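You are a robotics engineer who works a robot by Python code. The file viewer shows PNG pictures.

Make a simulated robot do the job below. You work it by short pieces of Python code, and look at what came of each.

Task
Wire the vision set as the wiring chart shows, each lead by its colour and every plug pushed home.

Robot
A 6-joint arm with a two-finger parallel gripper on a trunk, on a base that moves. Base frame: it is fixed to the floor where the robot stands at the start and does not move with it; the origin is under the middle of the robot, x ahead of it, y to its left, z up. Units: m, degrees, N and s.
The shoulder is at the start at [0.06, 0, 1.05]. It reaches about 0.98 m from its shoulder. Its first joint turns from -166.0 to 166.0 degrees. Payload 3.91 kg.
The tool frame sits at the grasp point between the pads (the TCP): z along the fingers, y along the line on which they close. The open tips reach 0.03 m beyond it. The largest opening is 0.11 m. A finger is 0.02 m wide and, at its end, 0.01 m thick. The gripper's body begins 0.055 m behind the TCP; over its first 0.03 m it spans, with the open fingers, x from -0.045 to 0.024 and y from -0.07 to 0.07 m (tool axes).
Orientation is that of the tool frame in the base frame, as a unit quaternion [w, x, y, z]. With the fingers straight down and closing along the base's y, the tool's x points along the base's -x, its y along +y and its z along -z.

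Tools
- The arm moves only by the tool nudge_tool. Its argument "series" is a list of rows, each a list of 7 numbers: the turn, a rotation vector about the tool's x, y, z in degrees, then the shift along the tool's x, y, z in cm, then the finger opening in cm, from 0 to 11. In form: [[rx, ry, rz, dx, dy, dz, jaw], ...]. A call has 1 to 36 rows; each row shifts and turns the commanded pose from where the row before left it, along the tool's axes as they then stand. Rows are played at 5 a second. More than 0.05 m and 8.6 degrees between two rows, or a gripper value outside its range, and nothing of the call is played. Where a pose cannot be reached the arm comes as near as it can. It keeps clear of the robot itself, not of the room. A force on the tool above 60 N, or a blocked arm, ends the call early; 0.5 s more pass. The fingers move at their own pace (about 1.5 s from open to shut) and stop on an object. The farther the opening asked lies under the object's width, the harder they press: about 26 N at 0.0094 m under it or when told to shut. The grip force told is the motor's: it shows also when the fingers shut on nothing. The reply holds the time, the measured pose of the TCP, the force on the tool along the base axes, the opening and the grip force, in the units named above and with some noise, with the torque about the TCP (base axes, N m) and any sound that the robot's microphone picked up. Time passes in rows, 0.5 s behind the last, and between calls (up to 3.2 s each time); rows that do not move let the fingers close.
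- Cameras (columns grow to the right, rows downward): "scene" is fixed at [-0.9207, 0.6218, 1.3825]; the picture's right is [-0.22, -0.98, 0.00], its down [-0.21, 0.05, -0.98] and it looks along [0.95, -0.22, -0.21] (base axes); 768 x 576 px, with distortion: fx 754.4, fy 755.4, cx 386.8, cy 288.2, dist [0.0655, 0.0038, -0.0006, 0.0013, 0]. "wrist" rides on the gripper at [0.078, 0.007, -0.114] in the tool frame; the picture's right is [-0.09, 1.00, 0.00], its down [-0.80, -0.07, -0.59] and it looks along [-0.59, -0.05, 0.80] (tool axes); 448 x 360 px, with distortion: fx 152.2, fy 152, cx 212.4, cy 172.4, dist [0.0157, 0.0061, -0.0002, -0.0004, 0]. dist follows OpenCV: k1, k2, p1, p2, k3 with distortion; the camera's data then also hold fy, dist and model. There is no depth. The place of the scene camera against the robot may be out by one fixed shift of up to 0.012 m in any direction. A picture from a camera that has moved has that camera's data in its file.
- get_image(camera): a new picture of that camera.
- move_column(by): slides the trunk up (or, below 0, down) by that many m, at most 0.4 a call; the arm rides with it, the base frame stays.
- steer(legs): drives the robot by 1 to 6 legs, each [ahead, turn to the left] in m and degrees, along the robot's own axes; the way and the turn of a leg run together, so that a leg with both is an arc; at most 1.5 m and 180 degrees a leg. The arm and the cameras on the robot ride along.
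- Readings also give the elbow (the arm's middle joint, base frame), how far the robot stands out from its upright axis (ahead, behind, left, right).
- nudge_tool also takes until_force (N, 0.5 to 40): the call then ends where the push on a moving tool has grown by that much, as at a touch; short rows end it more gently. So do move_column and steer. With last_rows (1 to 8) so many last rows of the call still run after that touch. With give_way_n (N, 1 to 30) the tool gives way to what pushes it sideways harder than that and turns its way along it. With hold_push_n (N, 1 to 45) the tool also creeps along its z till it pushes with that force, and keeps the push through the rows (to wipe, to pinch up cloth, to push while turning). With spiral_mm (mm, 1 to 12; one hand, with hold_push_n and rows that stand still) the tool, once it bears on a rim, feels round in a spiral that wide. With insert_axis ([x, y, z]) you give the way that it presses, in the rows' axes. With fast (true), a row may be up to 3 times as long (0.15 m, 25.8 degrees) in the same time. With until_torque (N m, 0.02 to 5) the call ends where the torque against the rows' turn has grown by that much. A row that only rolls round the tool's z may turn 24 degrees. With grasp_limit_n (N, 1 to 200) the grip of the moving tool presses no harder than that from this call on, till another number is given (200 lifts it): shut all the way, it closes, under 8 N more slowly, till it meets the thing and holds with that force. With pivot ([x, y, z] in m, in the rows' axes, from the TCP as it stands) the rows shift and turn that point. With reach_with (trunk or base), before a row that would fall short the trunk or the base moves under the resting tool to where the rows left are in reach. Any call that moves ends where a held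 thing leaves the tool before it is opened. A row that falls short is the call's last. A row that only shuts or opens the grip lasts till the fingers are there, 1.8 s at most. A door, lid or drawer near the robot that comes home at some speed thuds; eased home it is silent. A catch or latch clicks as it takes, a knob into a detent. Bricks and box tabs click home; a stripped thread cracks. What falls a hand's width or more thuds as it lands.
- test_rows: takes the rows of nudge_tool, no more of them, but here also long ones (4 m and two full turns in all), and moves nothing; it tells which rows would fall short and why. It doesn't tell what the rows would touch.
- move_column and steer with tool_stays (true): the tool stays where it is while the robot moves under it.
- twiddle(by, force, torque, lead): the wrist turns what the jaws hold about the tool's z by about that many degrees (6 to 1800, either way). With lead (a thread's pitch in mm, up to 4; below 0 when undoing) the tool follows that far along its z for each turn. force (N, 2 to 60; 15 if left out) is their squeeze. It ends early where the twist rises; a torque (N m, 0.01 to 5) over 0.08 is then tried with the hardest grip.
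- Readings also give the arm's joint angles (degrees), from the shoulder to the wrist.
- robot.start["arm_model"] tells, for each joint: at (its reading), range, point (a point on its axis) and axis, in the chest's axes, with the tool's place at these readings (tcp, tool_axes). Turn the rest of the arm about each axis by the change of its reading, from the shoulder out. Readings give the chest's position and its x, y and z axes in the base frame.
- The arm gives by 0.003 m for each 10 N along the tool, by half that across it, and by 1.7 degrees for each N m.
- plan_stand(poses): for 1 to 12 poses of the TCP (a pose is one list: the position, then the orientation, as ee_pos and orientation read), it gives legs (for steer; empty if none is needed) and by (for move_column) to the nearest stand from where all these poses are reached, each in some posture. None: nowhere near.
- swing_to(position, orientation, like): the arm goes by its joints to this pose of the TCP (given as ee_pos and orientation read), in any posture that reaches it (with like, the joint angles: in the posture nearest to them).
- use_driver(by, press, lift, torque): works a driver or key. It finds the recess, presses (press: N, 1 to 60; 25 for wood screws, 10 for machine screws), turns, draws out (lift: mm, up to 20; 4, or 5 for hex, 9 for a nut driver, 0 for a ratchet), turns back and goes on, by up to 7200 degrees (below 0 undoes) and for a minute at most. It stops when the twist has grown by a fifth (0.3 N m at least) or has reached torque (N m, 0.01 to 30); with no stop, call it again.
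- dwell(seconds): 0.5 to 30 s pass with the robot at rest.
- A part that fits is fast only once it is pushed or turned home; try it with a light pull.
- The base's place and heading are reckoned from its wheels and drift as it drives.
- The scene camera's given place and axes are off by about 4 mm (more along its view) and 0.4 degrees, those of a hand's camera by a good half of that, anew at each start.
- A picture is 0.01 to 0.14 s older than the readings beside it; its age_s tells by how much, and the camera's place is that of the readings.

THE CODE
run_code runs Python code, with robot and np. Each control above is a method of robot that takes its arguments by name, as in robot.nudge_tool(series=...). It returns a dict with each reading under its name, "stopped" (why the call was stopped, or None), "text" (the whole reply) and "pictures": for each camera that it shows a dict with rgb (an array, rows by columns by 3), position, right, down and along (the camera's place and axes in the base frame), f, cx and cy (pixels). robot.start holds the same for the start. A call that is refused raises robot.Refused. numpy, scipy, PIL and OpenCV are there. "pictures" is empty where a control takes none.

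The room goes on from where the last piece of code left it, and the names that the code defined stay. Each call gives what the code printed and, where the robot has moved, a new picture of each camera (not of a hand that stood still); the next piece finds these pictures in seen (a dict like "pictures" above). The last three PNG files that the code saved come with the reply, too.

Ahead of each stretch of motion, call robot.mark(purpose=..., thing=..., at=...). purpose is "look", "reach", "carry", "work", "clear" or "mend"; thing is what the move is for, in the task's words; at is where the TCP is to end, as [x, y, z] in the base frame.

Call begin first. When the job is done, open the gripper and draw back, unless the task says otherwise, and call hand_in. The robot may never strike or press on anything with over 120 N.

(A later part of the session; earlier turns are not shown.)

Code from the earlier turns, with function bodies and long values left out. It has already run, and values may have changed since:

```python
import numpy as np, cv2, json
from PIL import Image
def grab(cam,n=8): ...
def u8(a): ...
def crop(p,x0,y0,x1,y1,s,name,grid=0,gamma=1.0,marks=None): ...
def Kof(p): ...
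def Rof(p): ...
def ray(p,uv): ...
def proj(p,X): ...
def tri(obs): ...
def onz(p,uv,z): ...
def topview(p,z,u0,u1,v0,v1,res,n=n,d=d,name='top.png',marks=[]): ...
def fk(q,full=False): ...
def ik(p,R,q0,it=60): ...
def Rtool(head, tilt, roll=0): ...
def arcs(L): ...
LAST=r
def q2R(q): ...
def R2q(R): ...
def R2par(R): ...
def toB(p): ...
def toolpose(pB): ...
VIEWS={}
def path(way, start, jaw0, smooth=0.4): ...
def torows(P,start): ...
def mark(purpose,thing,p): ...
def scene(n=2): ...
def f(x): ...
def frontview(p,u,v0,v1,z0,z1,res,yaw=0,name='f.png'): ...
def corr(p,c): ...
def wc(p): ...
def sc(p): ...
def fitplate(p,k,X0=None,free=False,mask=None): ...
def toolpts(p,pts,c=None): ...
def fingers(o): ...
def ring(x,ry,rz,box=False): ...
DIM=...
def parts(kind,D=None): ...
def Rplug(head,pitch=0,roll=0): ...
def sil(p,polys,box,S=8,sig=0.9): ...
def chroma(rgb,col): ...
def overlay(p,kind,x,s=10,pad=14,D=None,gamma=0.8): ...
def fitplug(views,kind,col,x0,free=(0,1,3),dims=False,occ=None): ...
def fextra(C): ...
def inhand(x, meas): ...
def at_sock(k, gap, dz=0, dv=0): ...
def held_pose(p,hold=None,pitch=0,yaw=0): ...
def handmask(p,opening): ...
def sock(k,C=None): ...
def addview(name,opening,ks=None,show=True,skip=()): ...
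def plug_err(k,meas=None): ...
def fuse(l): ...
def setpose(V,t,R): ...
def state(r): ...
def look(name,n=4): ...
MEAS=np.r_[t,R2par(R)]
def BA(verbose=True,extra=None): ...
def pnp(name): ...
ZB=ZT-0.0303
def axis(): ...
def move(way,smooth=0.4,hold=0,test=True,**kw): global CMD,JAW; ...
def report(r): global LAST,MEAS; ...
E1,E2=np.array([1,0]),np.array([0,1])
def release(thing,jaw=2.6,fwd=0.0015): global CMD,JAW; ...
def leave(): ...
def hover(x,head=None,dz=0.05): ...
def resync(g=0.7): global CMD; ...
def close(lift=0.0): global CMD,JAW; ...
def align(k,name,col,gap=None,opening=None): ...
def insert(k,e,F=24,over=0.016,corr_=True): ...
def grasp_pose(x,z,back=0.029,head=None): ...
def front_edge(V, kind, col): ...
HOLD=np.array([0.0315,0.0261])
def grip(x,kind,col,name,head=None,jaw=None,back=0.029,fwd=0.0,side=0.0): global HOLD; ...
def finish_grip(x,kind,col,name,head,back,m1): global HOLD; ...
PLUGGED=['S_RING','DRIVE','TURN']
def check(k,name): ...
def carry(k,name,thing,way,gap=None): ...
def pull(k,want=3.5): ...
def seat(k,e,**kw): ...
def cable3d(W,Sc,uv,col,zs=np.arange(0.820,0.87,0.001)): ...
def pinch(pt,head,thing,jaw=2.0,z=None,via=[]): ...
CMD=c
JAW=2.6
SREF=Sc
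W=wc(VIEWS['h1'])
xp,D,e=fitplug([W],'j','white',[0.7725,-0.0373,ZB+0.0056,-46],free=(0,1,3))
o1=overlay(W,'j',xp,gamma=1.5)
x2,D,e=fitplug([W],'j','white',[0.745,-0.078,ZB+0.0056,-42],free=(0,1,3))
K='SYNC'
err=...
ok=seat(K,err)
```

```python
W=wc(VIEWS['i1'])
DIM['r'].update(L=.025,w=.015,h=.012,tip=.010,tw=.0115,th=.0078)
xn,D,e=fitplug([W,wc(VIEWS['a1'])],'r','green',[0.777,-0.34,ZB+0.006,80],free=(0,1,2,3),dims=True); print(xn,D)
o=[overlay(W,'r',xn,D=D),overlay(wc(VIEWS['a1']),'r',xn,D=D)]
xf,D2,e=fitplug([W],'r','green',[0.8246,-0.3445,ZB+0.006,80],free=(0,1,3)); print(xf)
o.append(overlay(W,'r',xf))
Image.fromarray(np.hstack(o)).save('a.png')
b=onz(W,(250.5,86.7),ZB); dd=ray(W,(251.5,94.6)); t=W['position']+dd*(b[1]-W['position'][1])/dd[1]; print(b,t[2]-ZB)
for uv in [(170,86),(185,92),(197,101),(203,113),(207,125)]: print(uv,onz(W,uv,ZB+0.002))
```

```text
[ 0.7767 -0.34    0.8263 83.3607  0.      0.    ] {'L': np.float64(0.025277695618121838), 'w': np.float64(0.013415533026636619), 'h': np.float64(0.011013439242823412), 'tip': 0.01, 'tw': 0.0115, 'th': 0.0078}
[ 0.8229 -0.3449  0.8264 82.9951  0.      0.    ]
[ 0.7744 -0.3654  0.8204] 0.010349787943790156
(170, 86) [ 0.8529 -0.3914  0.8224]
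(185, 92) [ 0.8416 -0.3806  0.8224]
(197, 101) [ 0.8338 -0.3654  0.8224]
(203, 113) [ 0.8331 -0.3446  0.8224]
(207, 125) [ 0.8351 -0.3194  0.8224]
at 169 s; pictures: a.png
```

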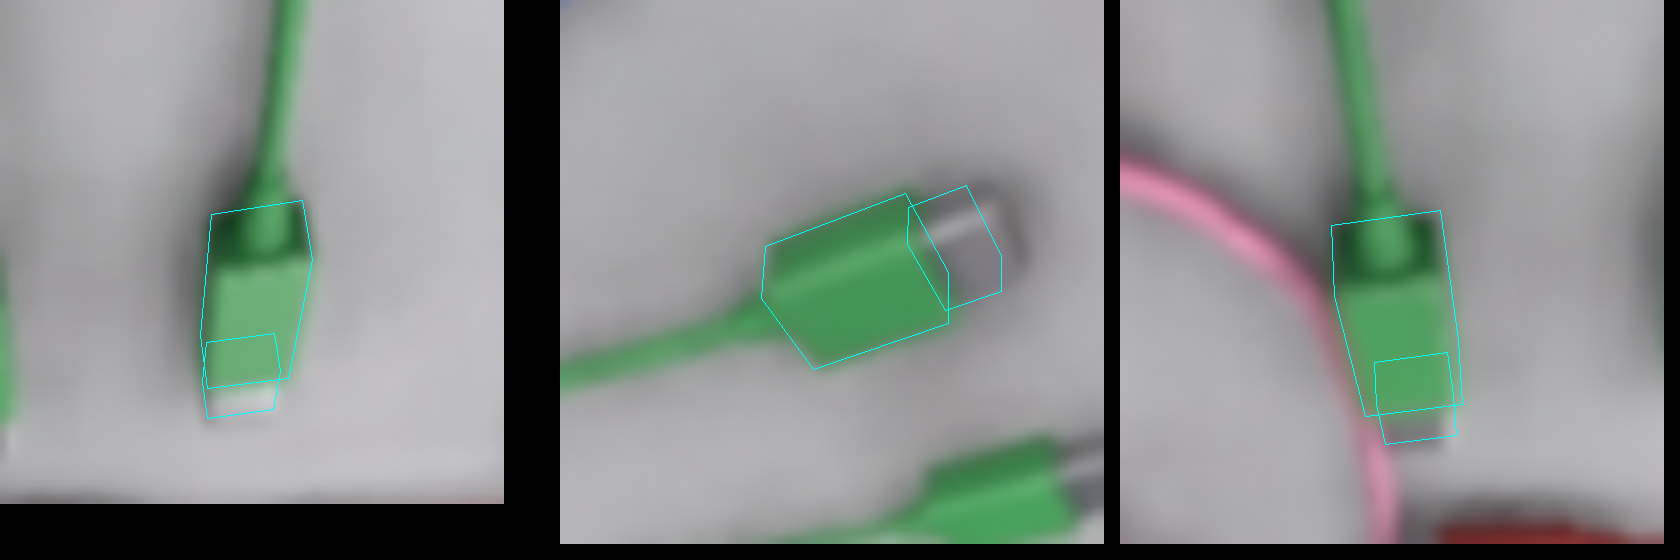

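```python
DIM['r'].update(L=.026,w=.014,h=.011,tip=.012,tw=.0115,th=.0078)
xp,D,e=fitplug([W],'r','green',[0.7767,-0.34,ZB+0.0056,83],free=(0,1,3)); print(xp)
resync(0.85)
V=grip(xp,'r','green','i2',jaw=2.9,back=0.0295)
os_=Image.open('a.png').copy(); os_.save('b.png')
if V is not None and 0.0125<LAST['opening']<0.0155:
    K='CAMA'
    err=carry(K,'i3','green plug to vision computer CAM A',[(CMD+[0,0.005,0.04,0,0,0],0,0.1),([0.83,-0.305,0.925,25,35,0],0,0.13),([0.875,-0.291,0.905,-1,35,0],0,0.1)])
```

```text
[ 0.7765 -0.3391  0.826  84.0415  0.      0.    ]
t 171.3 meas [ 0.7749 -0.3686  0.8516 83.8769 34.8157  0.3782] m-c [ 1.4 -0.1 -0.1 -0.2 -0.2  0.4] 
   F [-1.1 -0.1  0. ] T [-0.02  0.04  0.01] open 0.0288 grip 0.1 q [22.6, 33.7, 0.0, 93.4, 35.9, 68.8, -124.4] cz 0.9008 []
t 172.1 meas [ 0.7751 -0.3687  0.8514 83.8574 34.7929  0.3534] m-c [ 1.6 -0.2 -0.3 -0.2 -0.2  0.4] 
   F [-0.6 -0.8 -0.3] T [ 0.03 -0.01 -0.05] open 0.015 grip 26.0 q [22.6, 33.7, 0.0, 93.4, 35.9, 68.7, -124.4] cz 0.9008 ['mean force: [-0.04, 0.25, -0.01]']
HOLD [0.0295 0.0256]
t 176.6 meas [ 0.908  -0.2908  0.8744 -0.9297 35.1722  0.0588] m-c [ 2.  -0.3 -0.2  0.   0.2  0.1] 
   F [-0.1 -0.1 -0.8] T [ 0.01 -0.01  0.01] open 0.015 grip 26.5 q [2.5, 30.0, 0.0, 95.9, 2.8, 18.9, -3.8] cz 0.9008 []
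POWER(0.7,-0.2|4) STROBE(0.6,-0.2|4) ARM(0.4,-0.1|3)
   CAMA: gap 15.0 side -0.2 up -0.1 mm, yaw 0.0 pitch 0.2
   pnp 3 [ 0.17 -0.47  0.07 -0.01 -0.   -0.02]
   CAMA: gap 14.8 side -0.7 up -0.0 mm, yaw 0.0 pitch 0.2
at 177 s; pictures: scene, wrist, b.png, a.png
```

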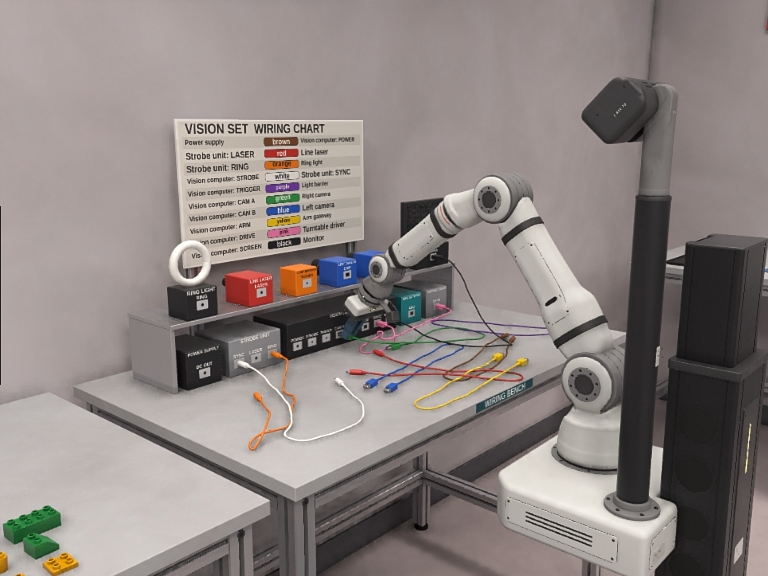

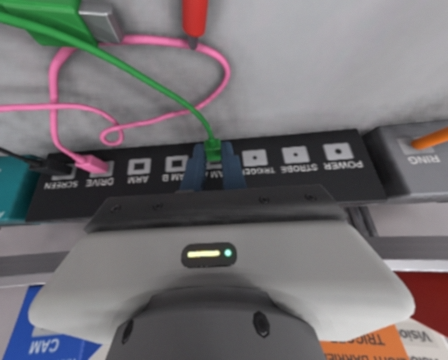

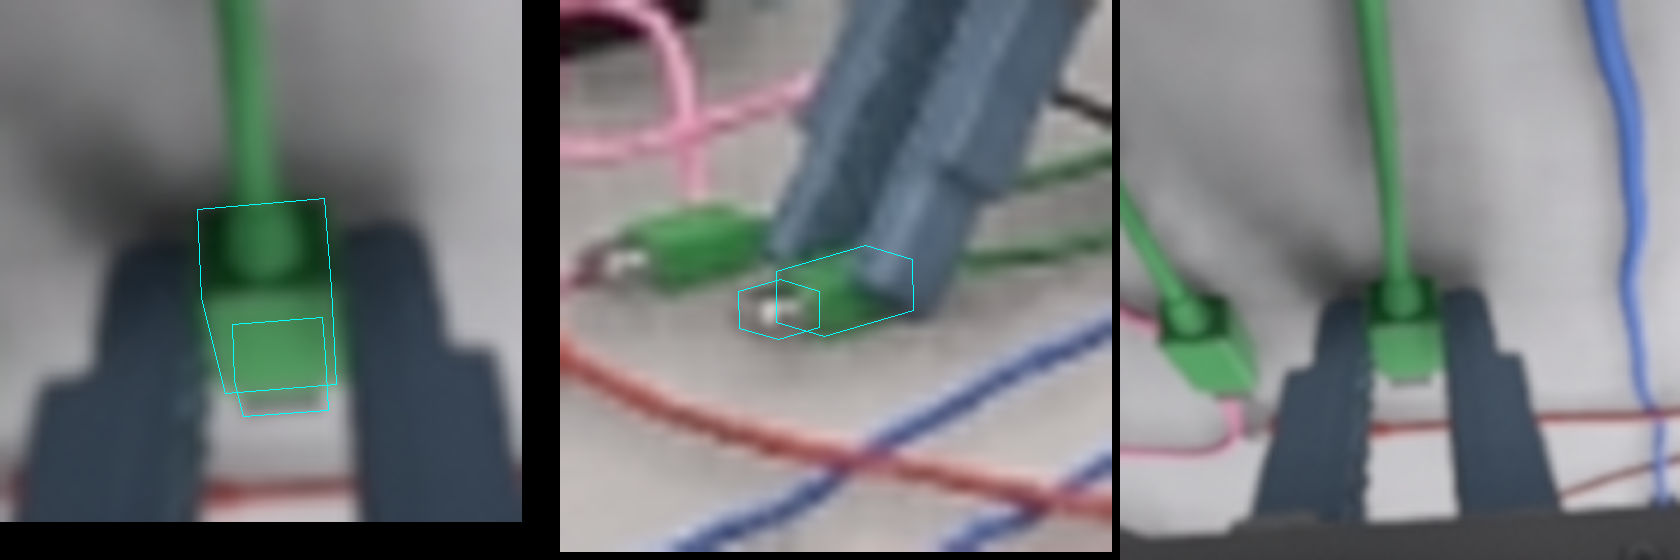

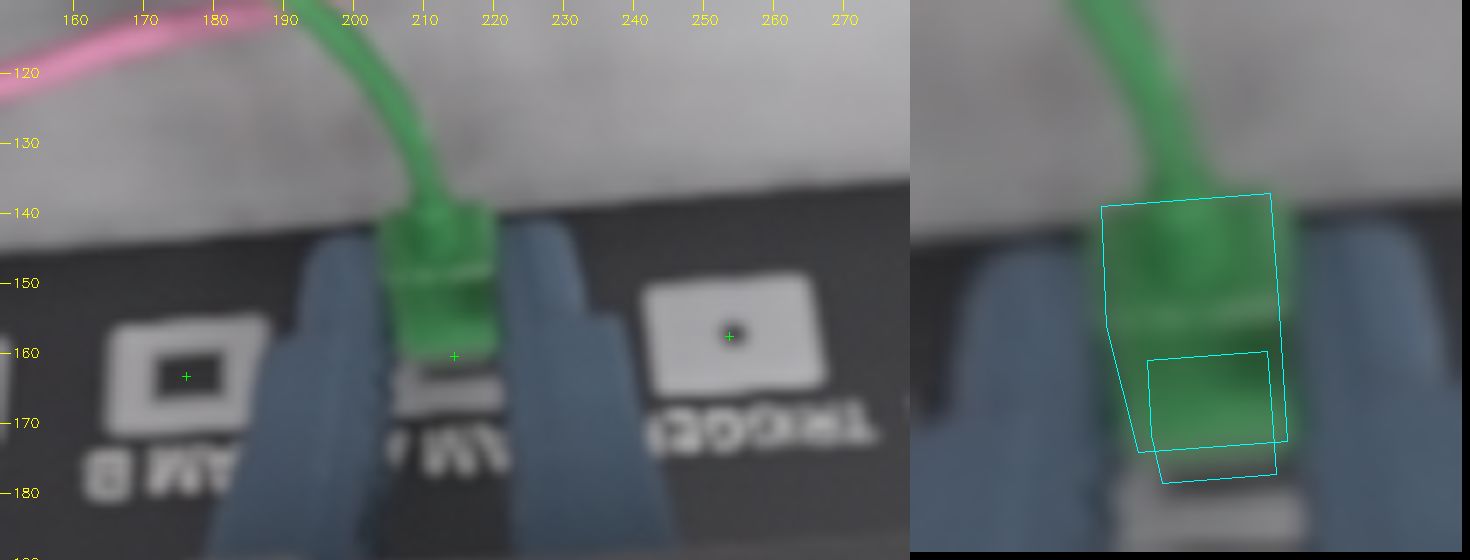

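```python
DIM['r'].update(w=.0153)
ok=seat(K,err)
if ok:
    release('green plug',jaw=2.8,fwd=0.002); resync(0.6)
    h=hover([0.823,-0.345,0,83],dz=0.06); mark('reach','second green plug',h)
    r=move([leave(),([0.84,-0.35,0.945,55,35,0],3.0,0.15),(h,3.0,0.12)])
    V=look('j1'); addview('j1',0.03,skip=PLUGGED); Sn=scene(3)
    crop(V,100,20,360,200,6,'c.png',20); crop(Sn,320,300,480,380,10,'b.png',10);
```

```text
t 180.3 meas [ 0.9222 -0.2904  0.8753 -0.9302 34.5221  0.1061] m-c [ 0.  -0.2  0.7  0.  -0.5  0.1] 
   F [-4.2  0.2  1.9] T [ 0.    0.06 -0.02] open 0.015 grip 25.6 q [2.4, 31.9, 0.0, 92.3, 2.4, 21.3, -3.3] cz 0.9008 ['heard: snap', 'stopped in row 14: the force on the tool changed by as much as was asked; the commanded pose now lies on the r']
   heard: snap
   CAMA: gap 1.1 side 0.5 up 0.5 mm, yaw 0.0 pitch -0.5
t 181.4 meas [ 0.9215 -0.2903  0.8752 -0.9179 35.0919 -0.3473] m-c [ 3.  -0.3  0.6  0.1  0.1 -0.3] 
   F [ 3.   0.1 -0.3] T [ 0.04 -0.09  0.  ] open 0.015 grip 25.8 q [2.3, 31.6, 0.0, 93.0, 1.4, 20.3, -2.6] cz 0.9008 ['mean force: [1.83, 2.3, 0.24]']
   CAMA: gap 1.6 side 0.3 up 0.6 mm, yaw 0.1 pitch 0.1
   PULL 2.8 N
t 182.1 meas [ 0.9227 -0.2896  0.875  -0.9582 34.9724 -0.3125] m-c [ 2.2  0.5  0.4  0.  -0.  -0.3] 
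   F [-0.2 -1.2  0.8] T [-0.   -0.04  0.04] open 0.0278 grip 0.1 q [2.2, 31.8, 0.0, 92.7, 1.3, 20.5, -2.3] cz 0.9008 []
t 185.8 meas [ 0.8204 -0.3754  0.9116 83.0007 34.923   0.1018] m-c [ 0.9 -1.6  0.2  0.  -0.1  0.1] 
   F [-0.4 -0.1 -0.4] T [-0.03 -0.04  0.02] open 0.0287 grip 0.1 q [21.7, 35.5, 0.0, 80.0, 34.6, 77.2, -116.3] cz 0.9008 []
TRIGGER(0.2,0.6|5) CAMB(0.1,-0.4|4) ARM(0.3,-0.5|4)
at 186 s; pictures: scene, wrist, c.png, b.png
```

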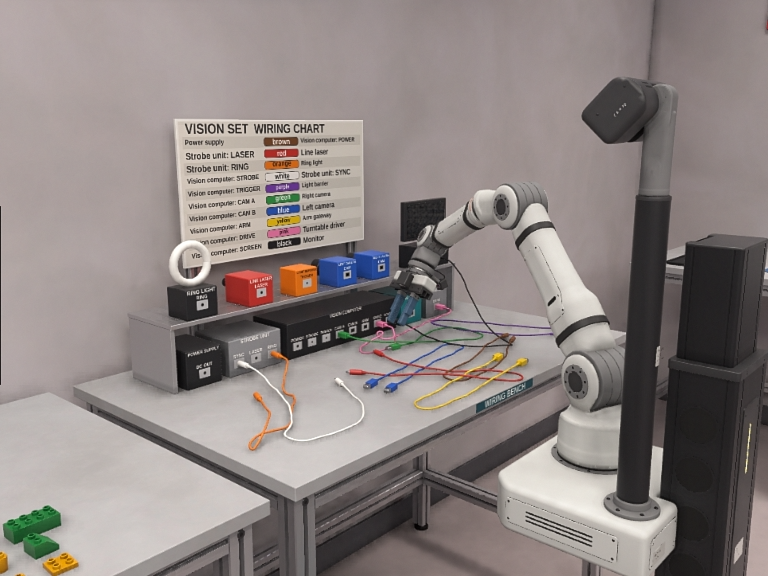

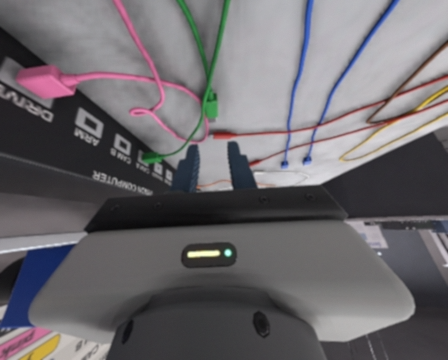

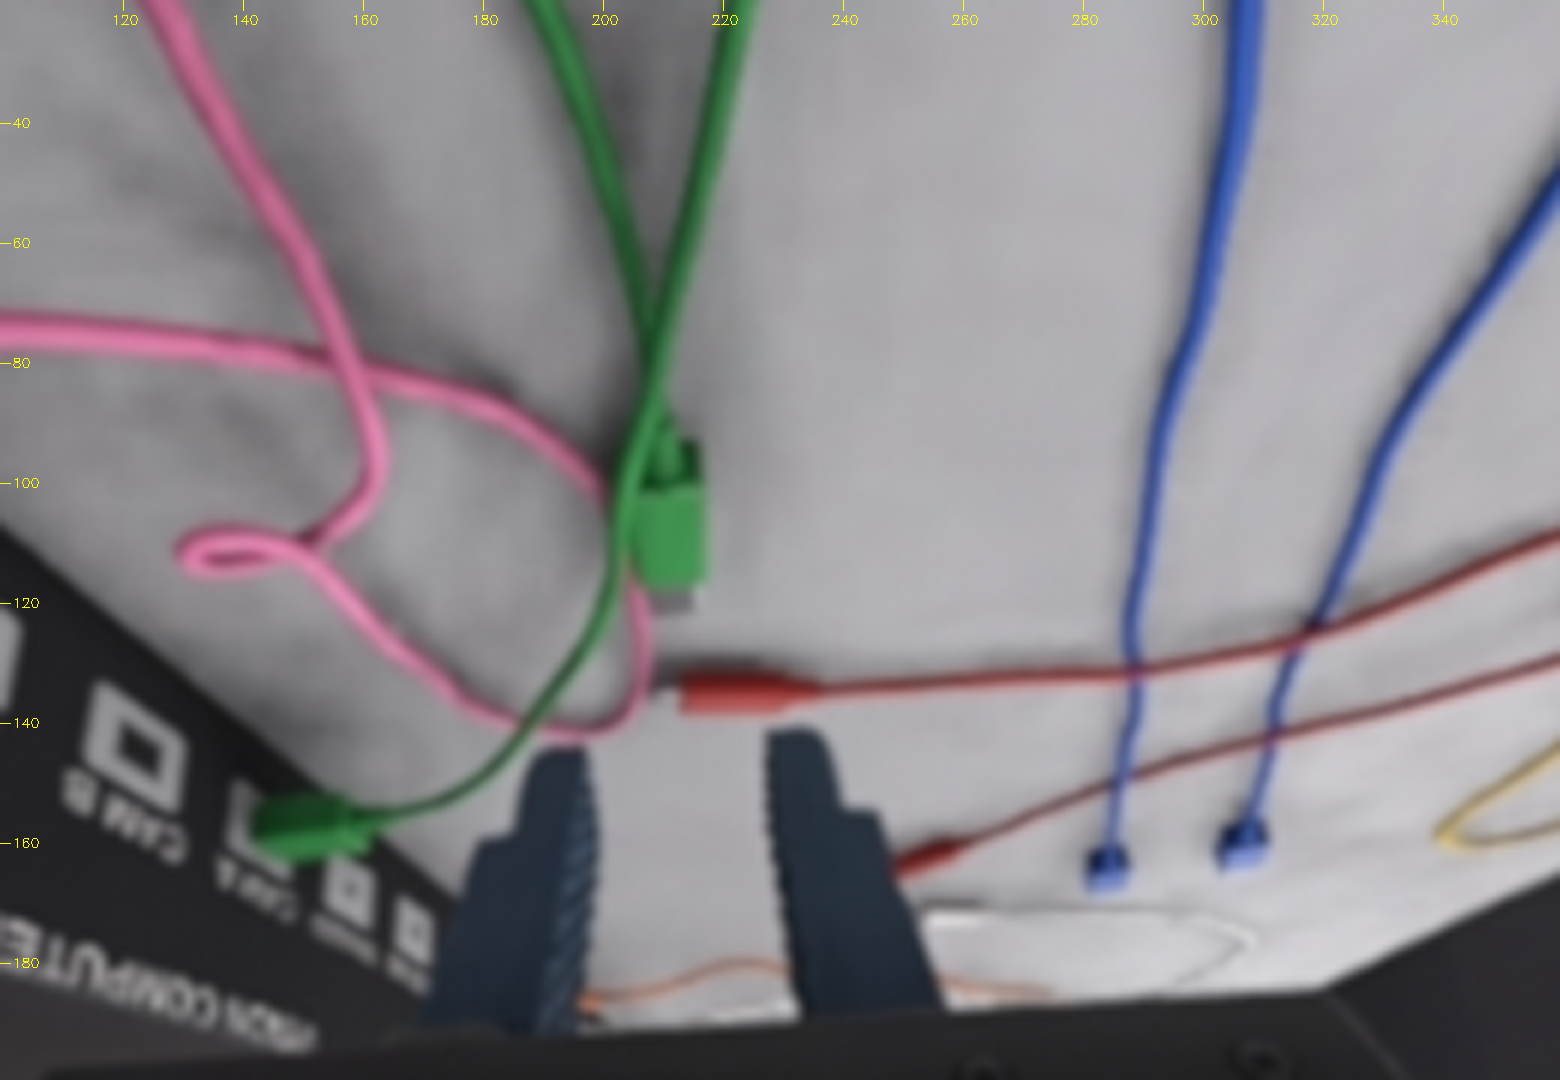

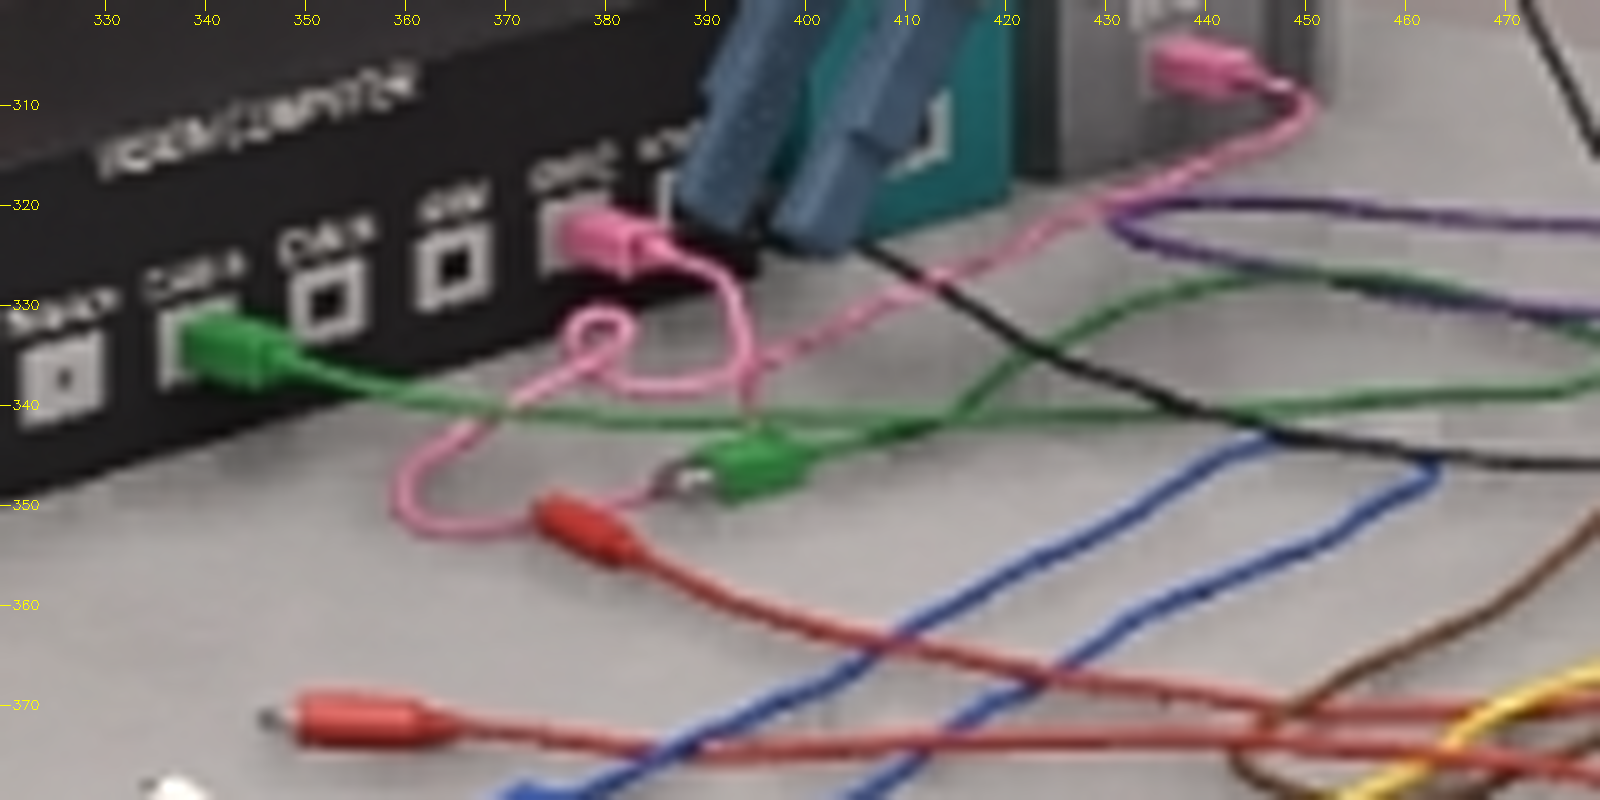

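```python
W=wc(VIEWS['j1']); Sc=sc(Sn)
for uv in [(212,62),(208,82),(203.5,98),(202,112),(199,125),(192,136),(183,146),(172,154)]: print(uv,*cable3d(W,Sc,uv,'green',np.arange(0.8325,0.852,0.0005)))
print('pink',onz(W,[(185,88),(199,100),(205,117),(207,128),(204,139)],ZB+0.002))
x,D,e=fitplug([W],'r','green',xf,free=(0,1,3)); print(x,xf)
xr,D,e=fitplug([W],'b','red',[0.83,-0.29,ZB+0.0057,-10],free=(0,1,3)); print(xr)
Image.fromarray(np.hstack([overlay(W,'r',xf),overlay(W,'r',x),overlay(W,'b',xr)])).save('a.png')
print('front top',onz(W,[(206.3,117.6),(217,116.3)],ZB+0.011),'rear bottom',onz(W,(216,92.5),ZB))
```

```text
(212, 62) [ 0.8099 -0.4114  0.8325] 0.07339066
(208, 82) [ 0.8172 -0.3941  0.8325] 0.1523707
(203.5, 98) [ 0.826  -0.3766  0.8325] 0.20765422
(202, 112) [ 0.8326 -0.3582  0.834 ] 0.2241796
(199, 125) [ 0.8419 -0.3385  0.8365] 0.19892032
(192, 136) [ 0.8572 -0.3213  0.84  ] 0.16996835
(183, 146) [ 0.8779 -0.3027  0.843 ] 0.2272453
(172, 154) [ 0.9024 -0.2891  0.847 ] 0.3087617
pink [[ 0.8438 -0.3843  0.8224]
 [ 0.834  -0.365   0.8224]
 [ 0.8343 -0.3345  0.8224]
 [ 0.8372 -0.3096  0.8224]
 [ 0.8492 -0.2805  0.8224]]
[ 0.8252 -0.3459  0.8264 80.2302  0.      0.    ] [ 0.8229 -0.3449  0.8264 82.9951  0.      0.    ]
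[  0.8306  -0.2937   0.8261 -14.5718   0.       0.    ]
front top [[ 0.8306 -0.344   0.8314]
 [ 0.8169 -0.343   0.8314]] rear bottom [ 0.8131 -0.3689  0.8204]
at 186 s; pictures: a.png
```

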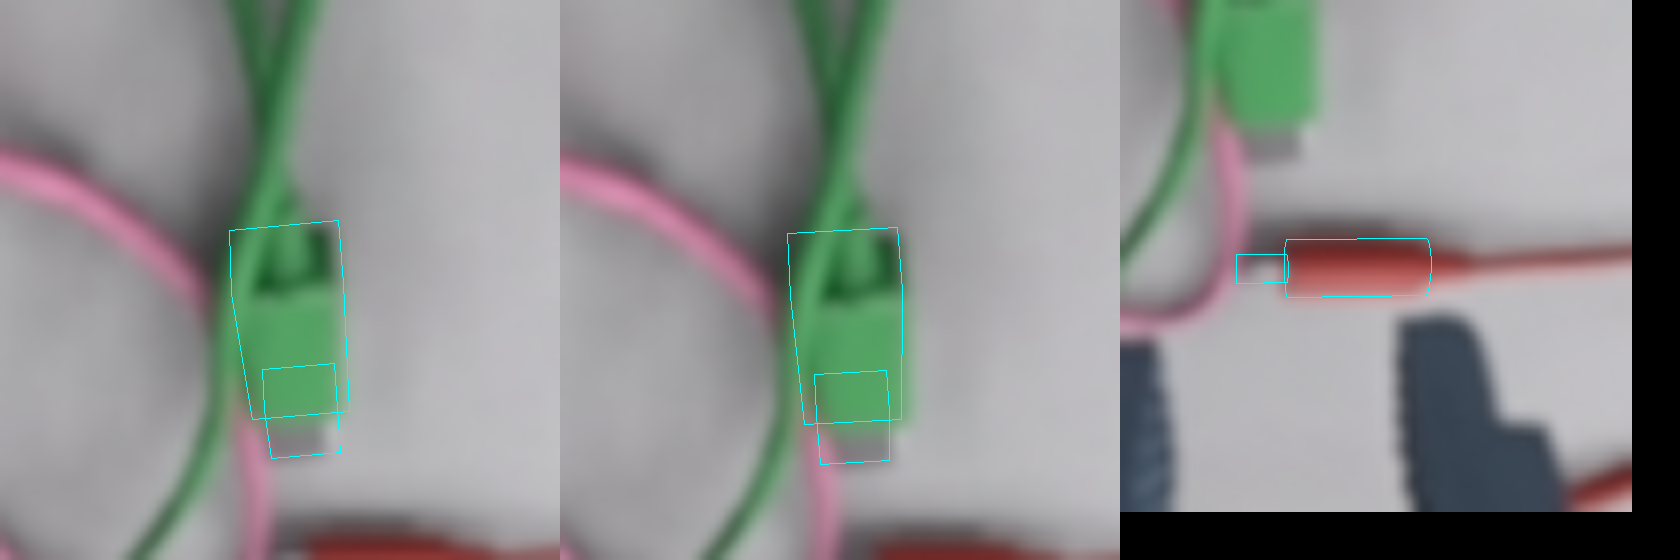

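```python
import inspect
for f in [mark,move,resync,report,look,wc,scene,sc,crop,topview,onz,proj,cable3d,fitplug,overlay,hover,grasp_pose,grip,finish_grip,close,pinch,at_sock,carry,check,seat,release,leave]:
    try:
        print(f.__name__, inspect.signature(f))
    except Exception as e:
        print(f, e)
print(CMD,JAW,PLUGGED)
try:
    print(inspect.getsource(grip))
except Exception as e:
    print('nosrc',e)
V=look('k0'); Sn=scene('sk0')
from PIL import Image
Image.fromarray(wc(V)['rgb']).resize((1344,1080),Image.BICUBIC).save('a.png')
topview(sc(Sn),ZB+0.005,0.42,1.0,-0.88,0.33,0.0007,n=E1,d=E2,name='b.png')
```

```text
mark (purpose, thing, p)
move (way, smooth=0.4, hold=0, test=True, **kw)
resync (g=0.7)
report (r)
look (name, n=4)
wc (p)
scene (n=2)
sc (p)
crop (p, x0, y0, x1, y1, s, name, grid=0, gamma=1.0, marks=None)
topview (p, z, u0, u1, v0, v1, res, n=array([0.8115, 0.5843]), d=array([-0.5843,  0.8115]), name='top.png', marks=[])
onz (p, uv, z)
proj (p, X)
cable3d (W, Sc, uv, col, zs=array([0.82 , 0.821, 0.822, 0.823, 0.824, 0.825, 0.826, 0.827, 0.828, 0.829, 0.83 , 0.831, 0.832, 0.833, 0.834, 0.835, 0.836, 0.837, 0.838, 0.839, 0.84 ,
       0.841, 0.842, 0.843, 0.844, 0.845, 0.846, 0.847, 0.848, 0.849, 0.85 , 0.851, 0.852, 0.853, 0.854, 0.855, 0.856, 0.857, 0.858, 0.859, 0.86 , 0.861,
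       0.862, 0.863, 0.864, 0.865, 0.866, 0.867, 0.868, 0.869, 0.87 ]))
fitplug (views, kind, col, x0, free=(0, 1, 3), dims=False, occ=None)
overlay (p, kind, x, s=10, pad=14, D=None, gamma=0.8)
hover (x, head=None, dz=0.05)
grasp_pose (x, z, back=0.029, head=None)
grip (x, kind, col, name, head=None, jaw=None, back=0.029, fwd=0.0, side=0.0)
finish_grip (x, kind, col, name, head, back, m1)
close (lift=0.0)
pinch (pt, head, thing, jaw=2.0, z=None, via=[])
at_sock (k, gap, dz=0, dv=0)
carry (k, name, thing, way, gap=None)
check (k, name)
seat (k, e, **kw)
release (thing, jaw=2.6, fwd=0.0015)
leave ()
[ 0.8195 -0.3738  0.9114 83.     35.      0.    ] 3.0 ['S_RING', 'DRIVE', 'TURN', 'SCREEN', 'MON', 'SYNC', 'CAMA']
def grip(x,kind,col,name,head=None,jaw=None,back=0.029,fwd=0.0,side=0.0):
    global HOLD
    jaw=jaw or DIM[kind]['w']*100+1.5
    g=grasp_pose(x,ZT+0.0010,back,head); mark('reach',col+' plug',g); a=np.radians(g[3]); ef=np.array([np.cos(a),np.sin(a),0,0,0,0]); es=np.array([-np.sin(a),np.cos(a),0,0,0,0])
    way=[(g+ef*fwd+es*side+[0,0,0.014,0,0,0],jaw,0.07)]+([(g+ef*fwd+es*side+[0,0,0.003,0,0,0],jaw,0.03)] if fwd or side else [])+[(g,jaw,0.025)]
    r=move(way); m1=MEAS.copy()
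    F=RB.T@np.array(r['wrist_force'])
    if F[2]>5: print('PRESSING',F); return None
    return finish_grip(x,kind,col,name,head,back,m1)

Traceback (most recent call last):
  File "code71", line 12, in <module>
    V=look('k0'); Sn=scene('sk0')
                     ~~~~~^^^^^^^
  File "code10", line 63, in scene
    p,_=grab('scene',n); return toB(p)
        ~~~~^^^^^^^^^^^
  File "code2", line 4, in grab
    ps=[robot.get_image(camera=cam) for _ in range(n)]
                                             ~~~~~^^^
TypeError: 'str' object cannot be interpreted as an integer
at 186 s; pictures: none, as the robot has not moved
```

```python
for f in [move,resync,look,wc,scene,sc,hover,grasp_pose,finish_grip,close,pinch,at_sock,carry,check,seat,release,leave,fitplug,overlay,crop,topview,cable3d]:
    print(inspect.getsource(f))
Sn=scene()
Image=__import__('PIL.Image').Image
Image.fromarray(wc(V)['rgb']).resize((1344,1080),Image.BICUBIC).save('a.png')
topview(sc(Sn),ZB+0.005,0.42,1.0,-0.88,0.33,0.0007,n=E1,d=E2,name='b.png')
```

```text
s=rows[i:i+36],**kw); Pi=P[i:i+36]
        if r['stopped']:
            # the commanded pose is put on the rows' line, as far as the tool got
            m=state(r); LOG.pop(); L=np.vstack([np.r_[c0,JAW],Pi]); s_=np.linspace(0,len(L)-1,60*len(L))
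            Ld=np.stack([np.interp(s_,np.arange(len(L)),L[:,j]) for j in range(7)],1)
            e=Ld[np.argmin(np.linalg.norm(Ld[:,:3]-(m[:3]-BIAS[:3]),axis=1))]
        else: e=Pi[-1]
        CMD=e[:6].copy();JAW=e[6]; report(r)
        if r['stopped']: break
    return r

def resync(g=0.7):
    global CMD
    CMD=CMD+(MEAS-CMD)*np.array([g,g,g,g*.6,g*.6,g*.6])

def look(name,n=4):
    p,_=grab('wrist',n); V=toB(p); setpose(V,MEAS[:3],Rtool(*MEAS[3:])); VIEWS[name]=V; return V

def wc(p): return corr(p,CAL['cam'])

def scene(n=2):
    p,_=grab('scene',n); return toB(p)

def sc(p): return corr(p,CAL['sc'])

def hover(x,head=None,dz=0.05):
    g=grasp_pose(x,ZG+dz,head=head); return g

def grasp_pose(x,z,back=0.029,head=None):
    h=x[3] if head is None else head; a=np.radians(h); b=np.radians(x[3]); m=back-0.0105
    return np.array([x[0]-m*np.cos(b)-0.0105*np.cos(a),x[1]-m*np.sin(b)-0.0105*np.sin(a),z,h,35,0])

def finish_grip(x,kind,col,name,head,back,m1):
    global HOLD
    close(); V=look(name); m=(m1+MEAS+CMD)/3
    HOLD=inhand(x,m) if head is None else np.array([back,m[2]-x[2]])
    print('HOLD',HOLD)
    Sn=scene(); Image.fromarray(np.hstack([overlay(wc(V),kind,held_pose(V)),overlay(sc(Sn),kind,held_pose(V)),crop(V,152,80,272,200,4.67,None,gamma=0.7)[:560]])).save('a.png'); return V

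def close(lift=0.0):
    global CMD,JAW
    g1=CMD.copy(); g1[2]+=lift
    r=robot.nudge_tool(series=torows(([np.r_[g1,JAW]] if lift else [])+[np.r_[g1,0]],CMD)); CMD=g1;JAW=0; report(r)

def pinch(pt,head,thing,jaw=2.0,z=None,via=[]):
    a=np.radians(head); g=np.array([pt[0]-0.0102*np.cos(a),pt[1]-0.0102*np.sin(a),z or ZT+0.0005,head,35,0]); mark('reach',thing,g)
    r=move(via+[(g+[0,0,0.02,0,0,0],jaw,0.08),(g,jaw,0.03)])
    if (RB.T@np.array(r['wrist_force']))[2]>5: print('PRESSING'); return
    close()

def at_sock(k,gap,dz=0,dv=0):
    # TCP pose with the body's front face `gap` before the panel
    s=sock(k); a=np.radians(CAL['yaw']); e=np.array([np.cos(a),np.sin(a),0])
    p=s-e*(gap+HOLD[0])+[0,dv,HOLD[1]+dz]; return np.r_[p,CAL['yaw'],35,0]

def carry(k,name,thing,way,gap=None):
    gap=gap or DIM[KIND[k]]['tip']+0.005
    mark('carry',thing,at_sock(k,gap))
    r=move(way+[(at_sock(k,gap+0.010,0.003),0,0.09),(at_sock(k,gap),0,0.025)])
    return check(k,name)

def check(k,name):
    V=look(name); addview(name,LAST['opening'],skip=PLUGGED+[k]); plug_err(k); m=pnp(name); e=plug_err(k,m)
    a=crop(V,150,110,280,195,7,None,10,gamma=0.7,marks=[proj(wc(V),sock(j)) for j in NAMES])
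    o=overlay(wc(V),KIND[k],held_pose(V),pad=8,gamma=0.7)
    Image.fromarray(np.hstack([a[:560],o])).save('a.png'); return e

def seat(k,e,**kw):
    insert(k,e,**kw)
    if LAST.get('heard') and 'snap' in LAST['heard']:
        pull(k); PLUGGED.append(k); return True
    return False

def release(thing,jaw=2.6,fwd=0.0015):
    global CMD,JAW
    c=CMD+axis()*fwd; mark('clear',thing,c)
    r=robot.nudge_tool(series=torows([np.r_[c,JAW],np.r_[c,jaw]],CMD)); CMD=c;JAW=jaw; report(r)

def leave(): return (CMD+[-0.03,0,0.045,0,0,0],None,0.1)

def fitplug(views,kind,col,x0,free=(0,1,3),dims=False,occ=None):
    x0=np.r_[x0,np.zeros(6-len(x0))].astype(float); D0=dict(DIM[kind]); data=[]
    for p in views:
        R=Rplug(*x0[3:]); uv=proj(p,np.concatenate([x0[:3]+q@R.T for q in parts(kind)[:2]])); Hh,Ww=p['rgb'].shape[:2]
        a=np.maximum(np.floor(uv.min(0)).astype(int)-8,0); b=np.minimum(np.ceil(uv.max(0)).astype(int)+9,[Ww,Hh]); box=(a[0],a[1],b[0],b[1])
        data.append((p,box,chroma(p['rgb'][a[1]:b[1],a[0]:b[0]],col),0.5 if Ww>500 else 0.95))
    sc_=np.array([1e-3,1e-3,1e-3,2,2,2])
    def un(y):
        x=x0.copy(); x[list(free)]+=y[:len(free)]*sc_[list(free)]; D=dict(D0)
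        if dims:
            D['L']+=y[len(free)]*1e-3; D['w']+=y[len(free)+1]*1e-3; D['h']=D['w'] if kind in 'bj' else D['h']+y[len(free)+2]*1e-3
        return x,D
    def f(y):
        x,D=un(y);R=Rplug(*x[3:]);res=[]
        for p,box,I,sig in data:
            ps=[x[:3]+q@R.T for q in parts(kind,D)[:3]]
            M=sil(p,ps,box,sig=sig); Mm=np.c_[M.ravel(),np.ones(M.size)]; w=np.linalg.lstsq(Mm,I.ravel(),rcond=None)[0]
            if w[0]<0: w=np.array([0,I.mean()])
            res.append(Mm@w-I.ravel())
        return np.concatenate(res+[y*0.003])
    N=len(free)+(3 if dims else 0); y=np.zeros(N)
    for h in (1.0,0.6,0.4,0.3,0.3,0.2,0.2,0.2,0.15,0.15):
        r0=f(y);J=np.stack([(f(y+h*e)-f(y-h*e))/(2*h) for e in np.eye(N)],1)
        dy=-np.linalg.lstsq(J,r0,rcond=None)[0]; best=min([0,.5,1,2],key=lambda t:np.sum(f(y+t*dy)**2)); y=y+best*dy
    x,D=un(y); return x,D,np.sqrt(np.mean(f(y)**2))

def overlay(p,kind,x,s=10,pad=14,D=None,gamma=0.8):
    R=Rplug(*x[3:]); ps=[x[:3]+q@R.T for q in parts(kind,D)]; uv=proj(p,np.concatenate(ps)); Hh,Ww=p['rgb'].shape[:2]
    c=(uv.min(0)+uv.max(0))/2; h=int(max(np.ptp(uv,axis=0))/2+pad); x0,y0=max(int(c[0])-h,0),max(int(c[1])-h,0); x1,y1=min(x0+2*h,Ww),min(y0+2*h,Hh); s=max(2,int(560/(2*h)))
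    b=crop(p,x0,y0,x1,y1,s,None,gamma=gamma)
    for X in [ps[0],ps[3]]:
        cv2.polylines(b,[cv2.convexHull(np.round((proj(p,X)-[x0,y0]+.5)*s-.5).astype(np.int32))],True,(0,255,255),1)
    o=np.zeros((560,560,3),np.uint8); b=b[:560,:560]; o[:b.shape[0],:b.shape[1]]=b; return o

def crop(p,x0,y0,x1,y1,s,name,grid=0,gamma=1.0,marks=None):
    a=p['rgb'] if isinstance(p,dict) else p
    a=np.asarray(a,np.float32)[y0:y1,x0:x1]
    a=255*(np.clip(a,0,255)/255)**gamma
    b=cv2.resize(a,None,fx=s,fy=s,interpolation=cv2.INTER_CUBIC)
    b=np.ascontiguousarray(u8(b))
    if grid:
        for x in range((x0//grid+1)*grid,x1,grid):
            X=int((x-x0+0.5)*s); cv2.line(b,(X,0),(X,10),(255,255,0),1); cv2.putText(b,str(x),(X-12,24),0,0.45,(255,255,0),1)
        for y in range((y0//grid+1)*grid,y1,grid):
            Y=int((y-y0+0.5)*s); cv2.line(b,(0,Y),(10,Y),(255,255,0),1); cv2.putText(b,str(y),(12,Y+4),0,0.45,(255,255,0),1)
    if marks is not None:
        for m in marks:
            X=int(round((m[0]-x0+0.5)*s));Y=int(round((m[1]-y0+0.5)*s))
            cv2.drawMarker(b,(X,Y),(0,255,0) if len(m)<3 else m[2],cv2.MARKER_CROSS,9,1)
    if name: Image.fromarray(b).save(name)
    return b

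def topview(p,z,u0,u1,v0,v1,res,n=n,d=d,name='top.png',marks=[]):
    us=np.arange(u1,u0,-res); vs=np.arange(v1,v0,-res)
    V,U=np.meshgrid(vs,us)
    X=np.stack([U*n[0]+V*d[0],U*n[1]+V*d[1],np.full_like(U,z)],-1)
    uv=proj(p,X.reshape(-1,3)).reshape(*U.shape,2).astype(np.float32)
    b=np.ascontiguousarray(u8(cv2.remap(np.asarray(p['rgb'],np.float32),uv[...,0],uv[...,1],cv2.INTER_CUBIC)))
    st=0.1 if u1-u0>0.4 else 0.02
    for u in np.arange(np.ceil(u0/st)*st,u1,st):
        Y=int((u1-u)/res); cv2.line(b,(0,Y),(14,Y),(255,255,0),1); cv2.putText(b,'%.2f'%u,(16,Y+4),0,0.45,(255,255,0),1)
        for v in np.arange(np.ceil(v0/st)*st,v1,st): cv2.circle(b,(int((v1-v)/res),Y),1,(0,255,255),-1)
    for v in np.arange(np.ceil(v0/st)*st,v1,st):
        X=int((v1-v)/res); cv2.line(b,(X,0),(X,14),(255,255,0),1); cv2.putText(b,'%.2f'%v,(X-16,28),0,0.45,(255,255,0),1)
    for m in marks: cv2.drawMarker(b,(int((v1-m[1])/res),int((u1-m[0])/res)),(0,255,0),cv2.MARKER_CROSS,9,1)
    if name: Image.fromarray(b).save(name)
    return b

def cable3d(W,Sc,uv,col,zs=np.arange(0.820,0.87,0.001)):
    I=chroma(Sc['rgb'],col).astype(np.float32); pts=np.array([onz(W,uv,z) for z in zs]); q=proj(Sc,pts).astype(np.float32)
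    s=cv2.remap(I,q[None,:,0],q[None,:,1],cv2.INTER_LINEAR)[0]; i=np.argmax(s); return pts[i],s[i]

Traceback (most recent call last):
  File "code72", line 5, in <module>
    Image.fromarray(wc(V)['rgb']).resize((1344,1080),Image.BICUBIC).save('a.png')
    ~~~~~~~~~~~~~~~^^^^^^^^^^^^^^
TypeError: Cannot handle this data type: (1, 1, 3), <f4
at 186 s; pictures: none, as the robot has not moved
```

```python
crop(V,0,0,448,360,3,'a.png',20,gamma=0.8)
topview(sc(Sn),ZB+0.005,0.42,1.0,-0.88,0.33,0.0007,n=E1,d=E2,name='b.png')
topview(wc(V),ZB+0.005,0.72,0.96,-0.50,-0.20,0.00025,n=E1,d=E2,name='c.png')
print(E1,E2,MEAS)
```

```text
[1 0] [0 1] [ 0.8204 -0.3754  0.9116 83.0007 34.923   0.1018]
at 186 s; pictures: a.png, b.png, c.png
```

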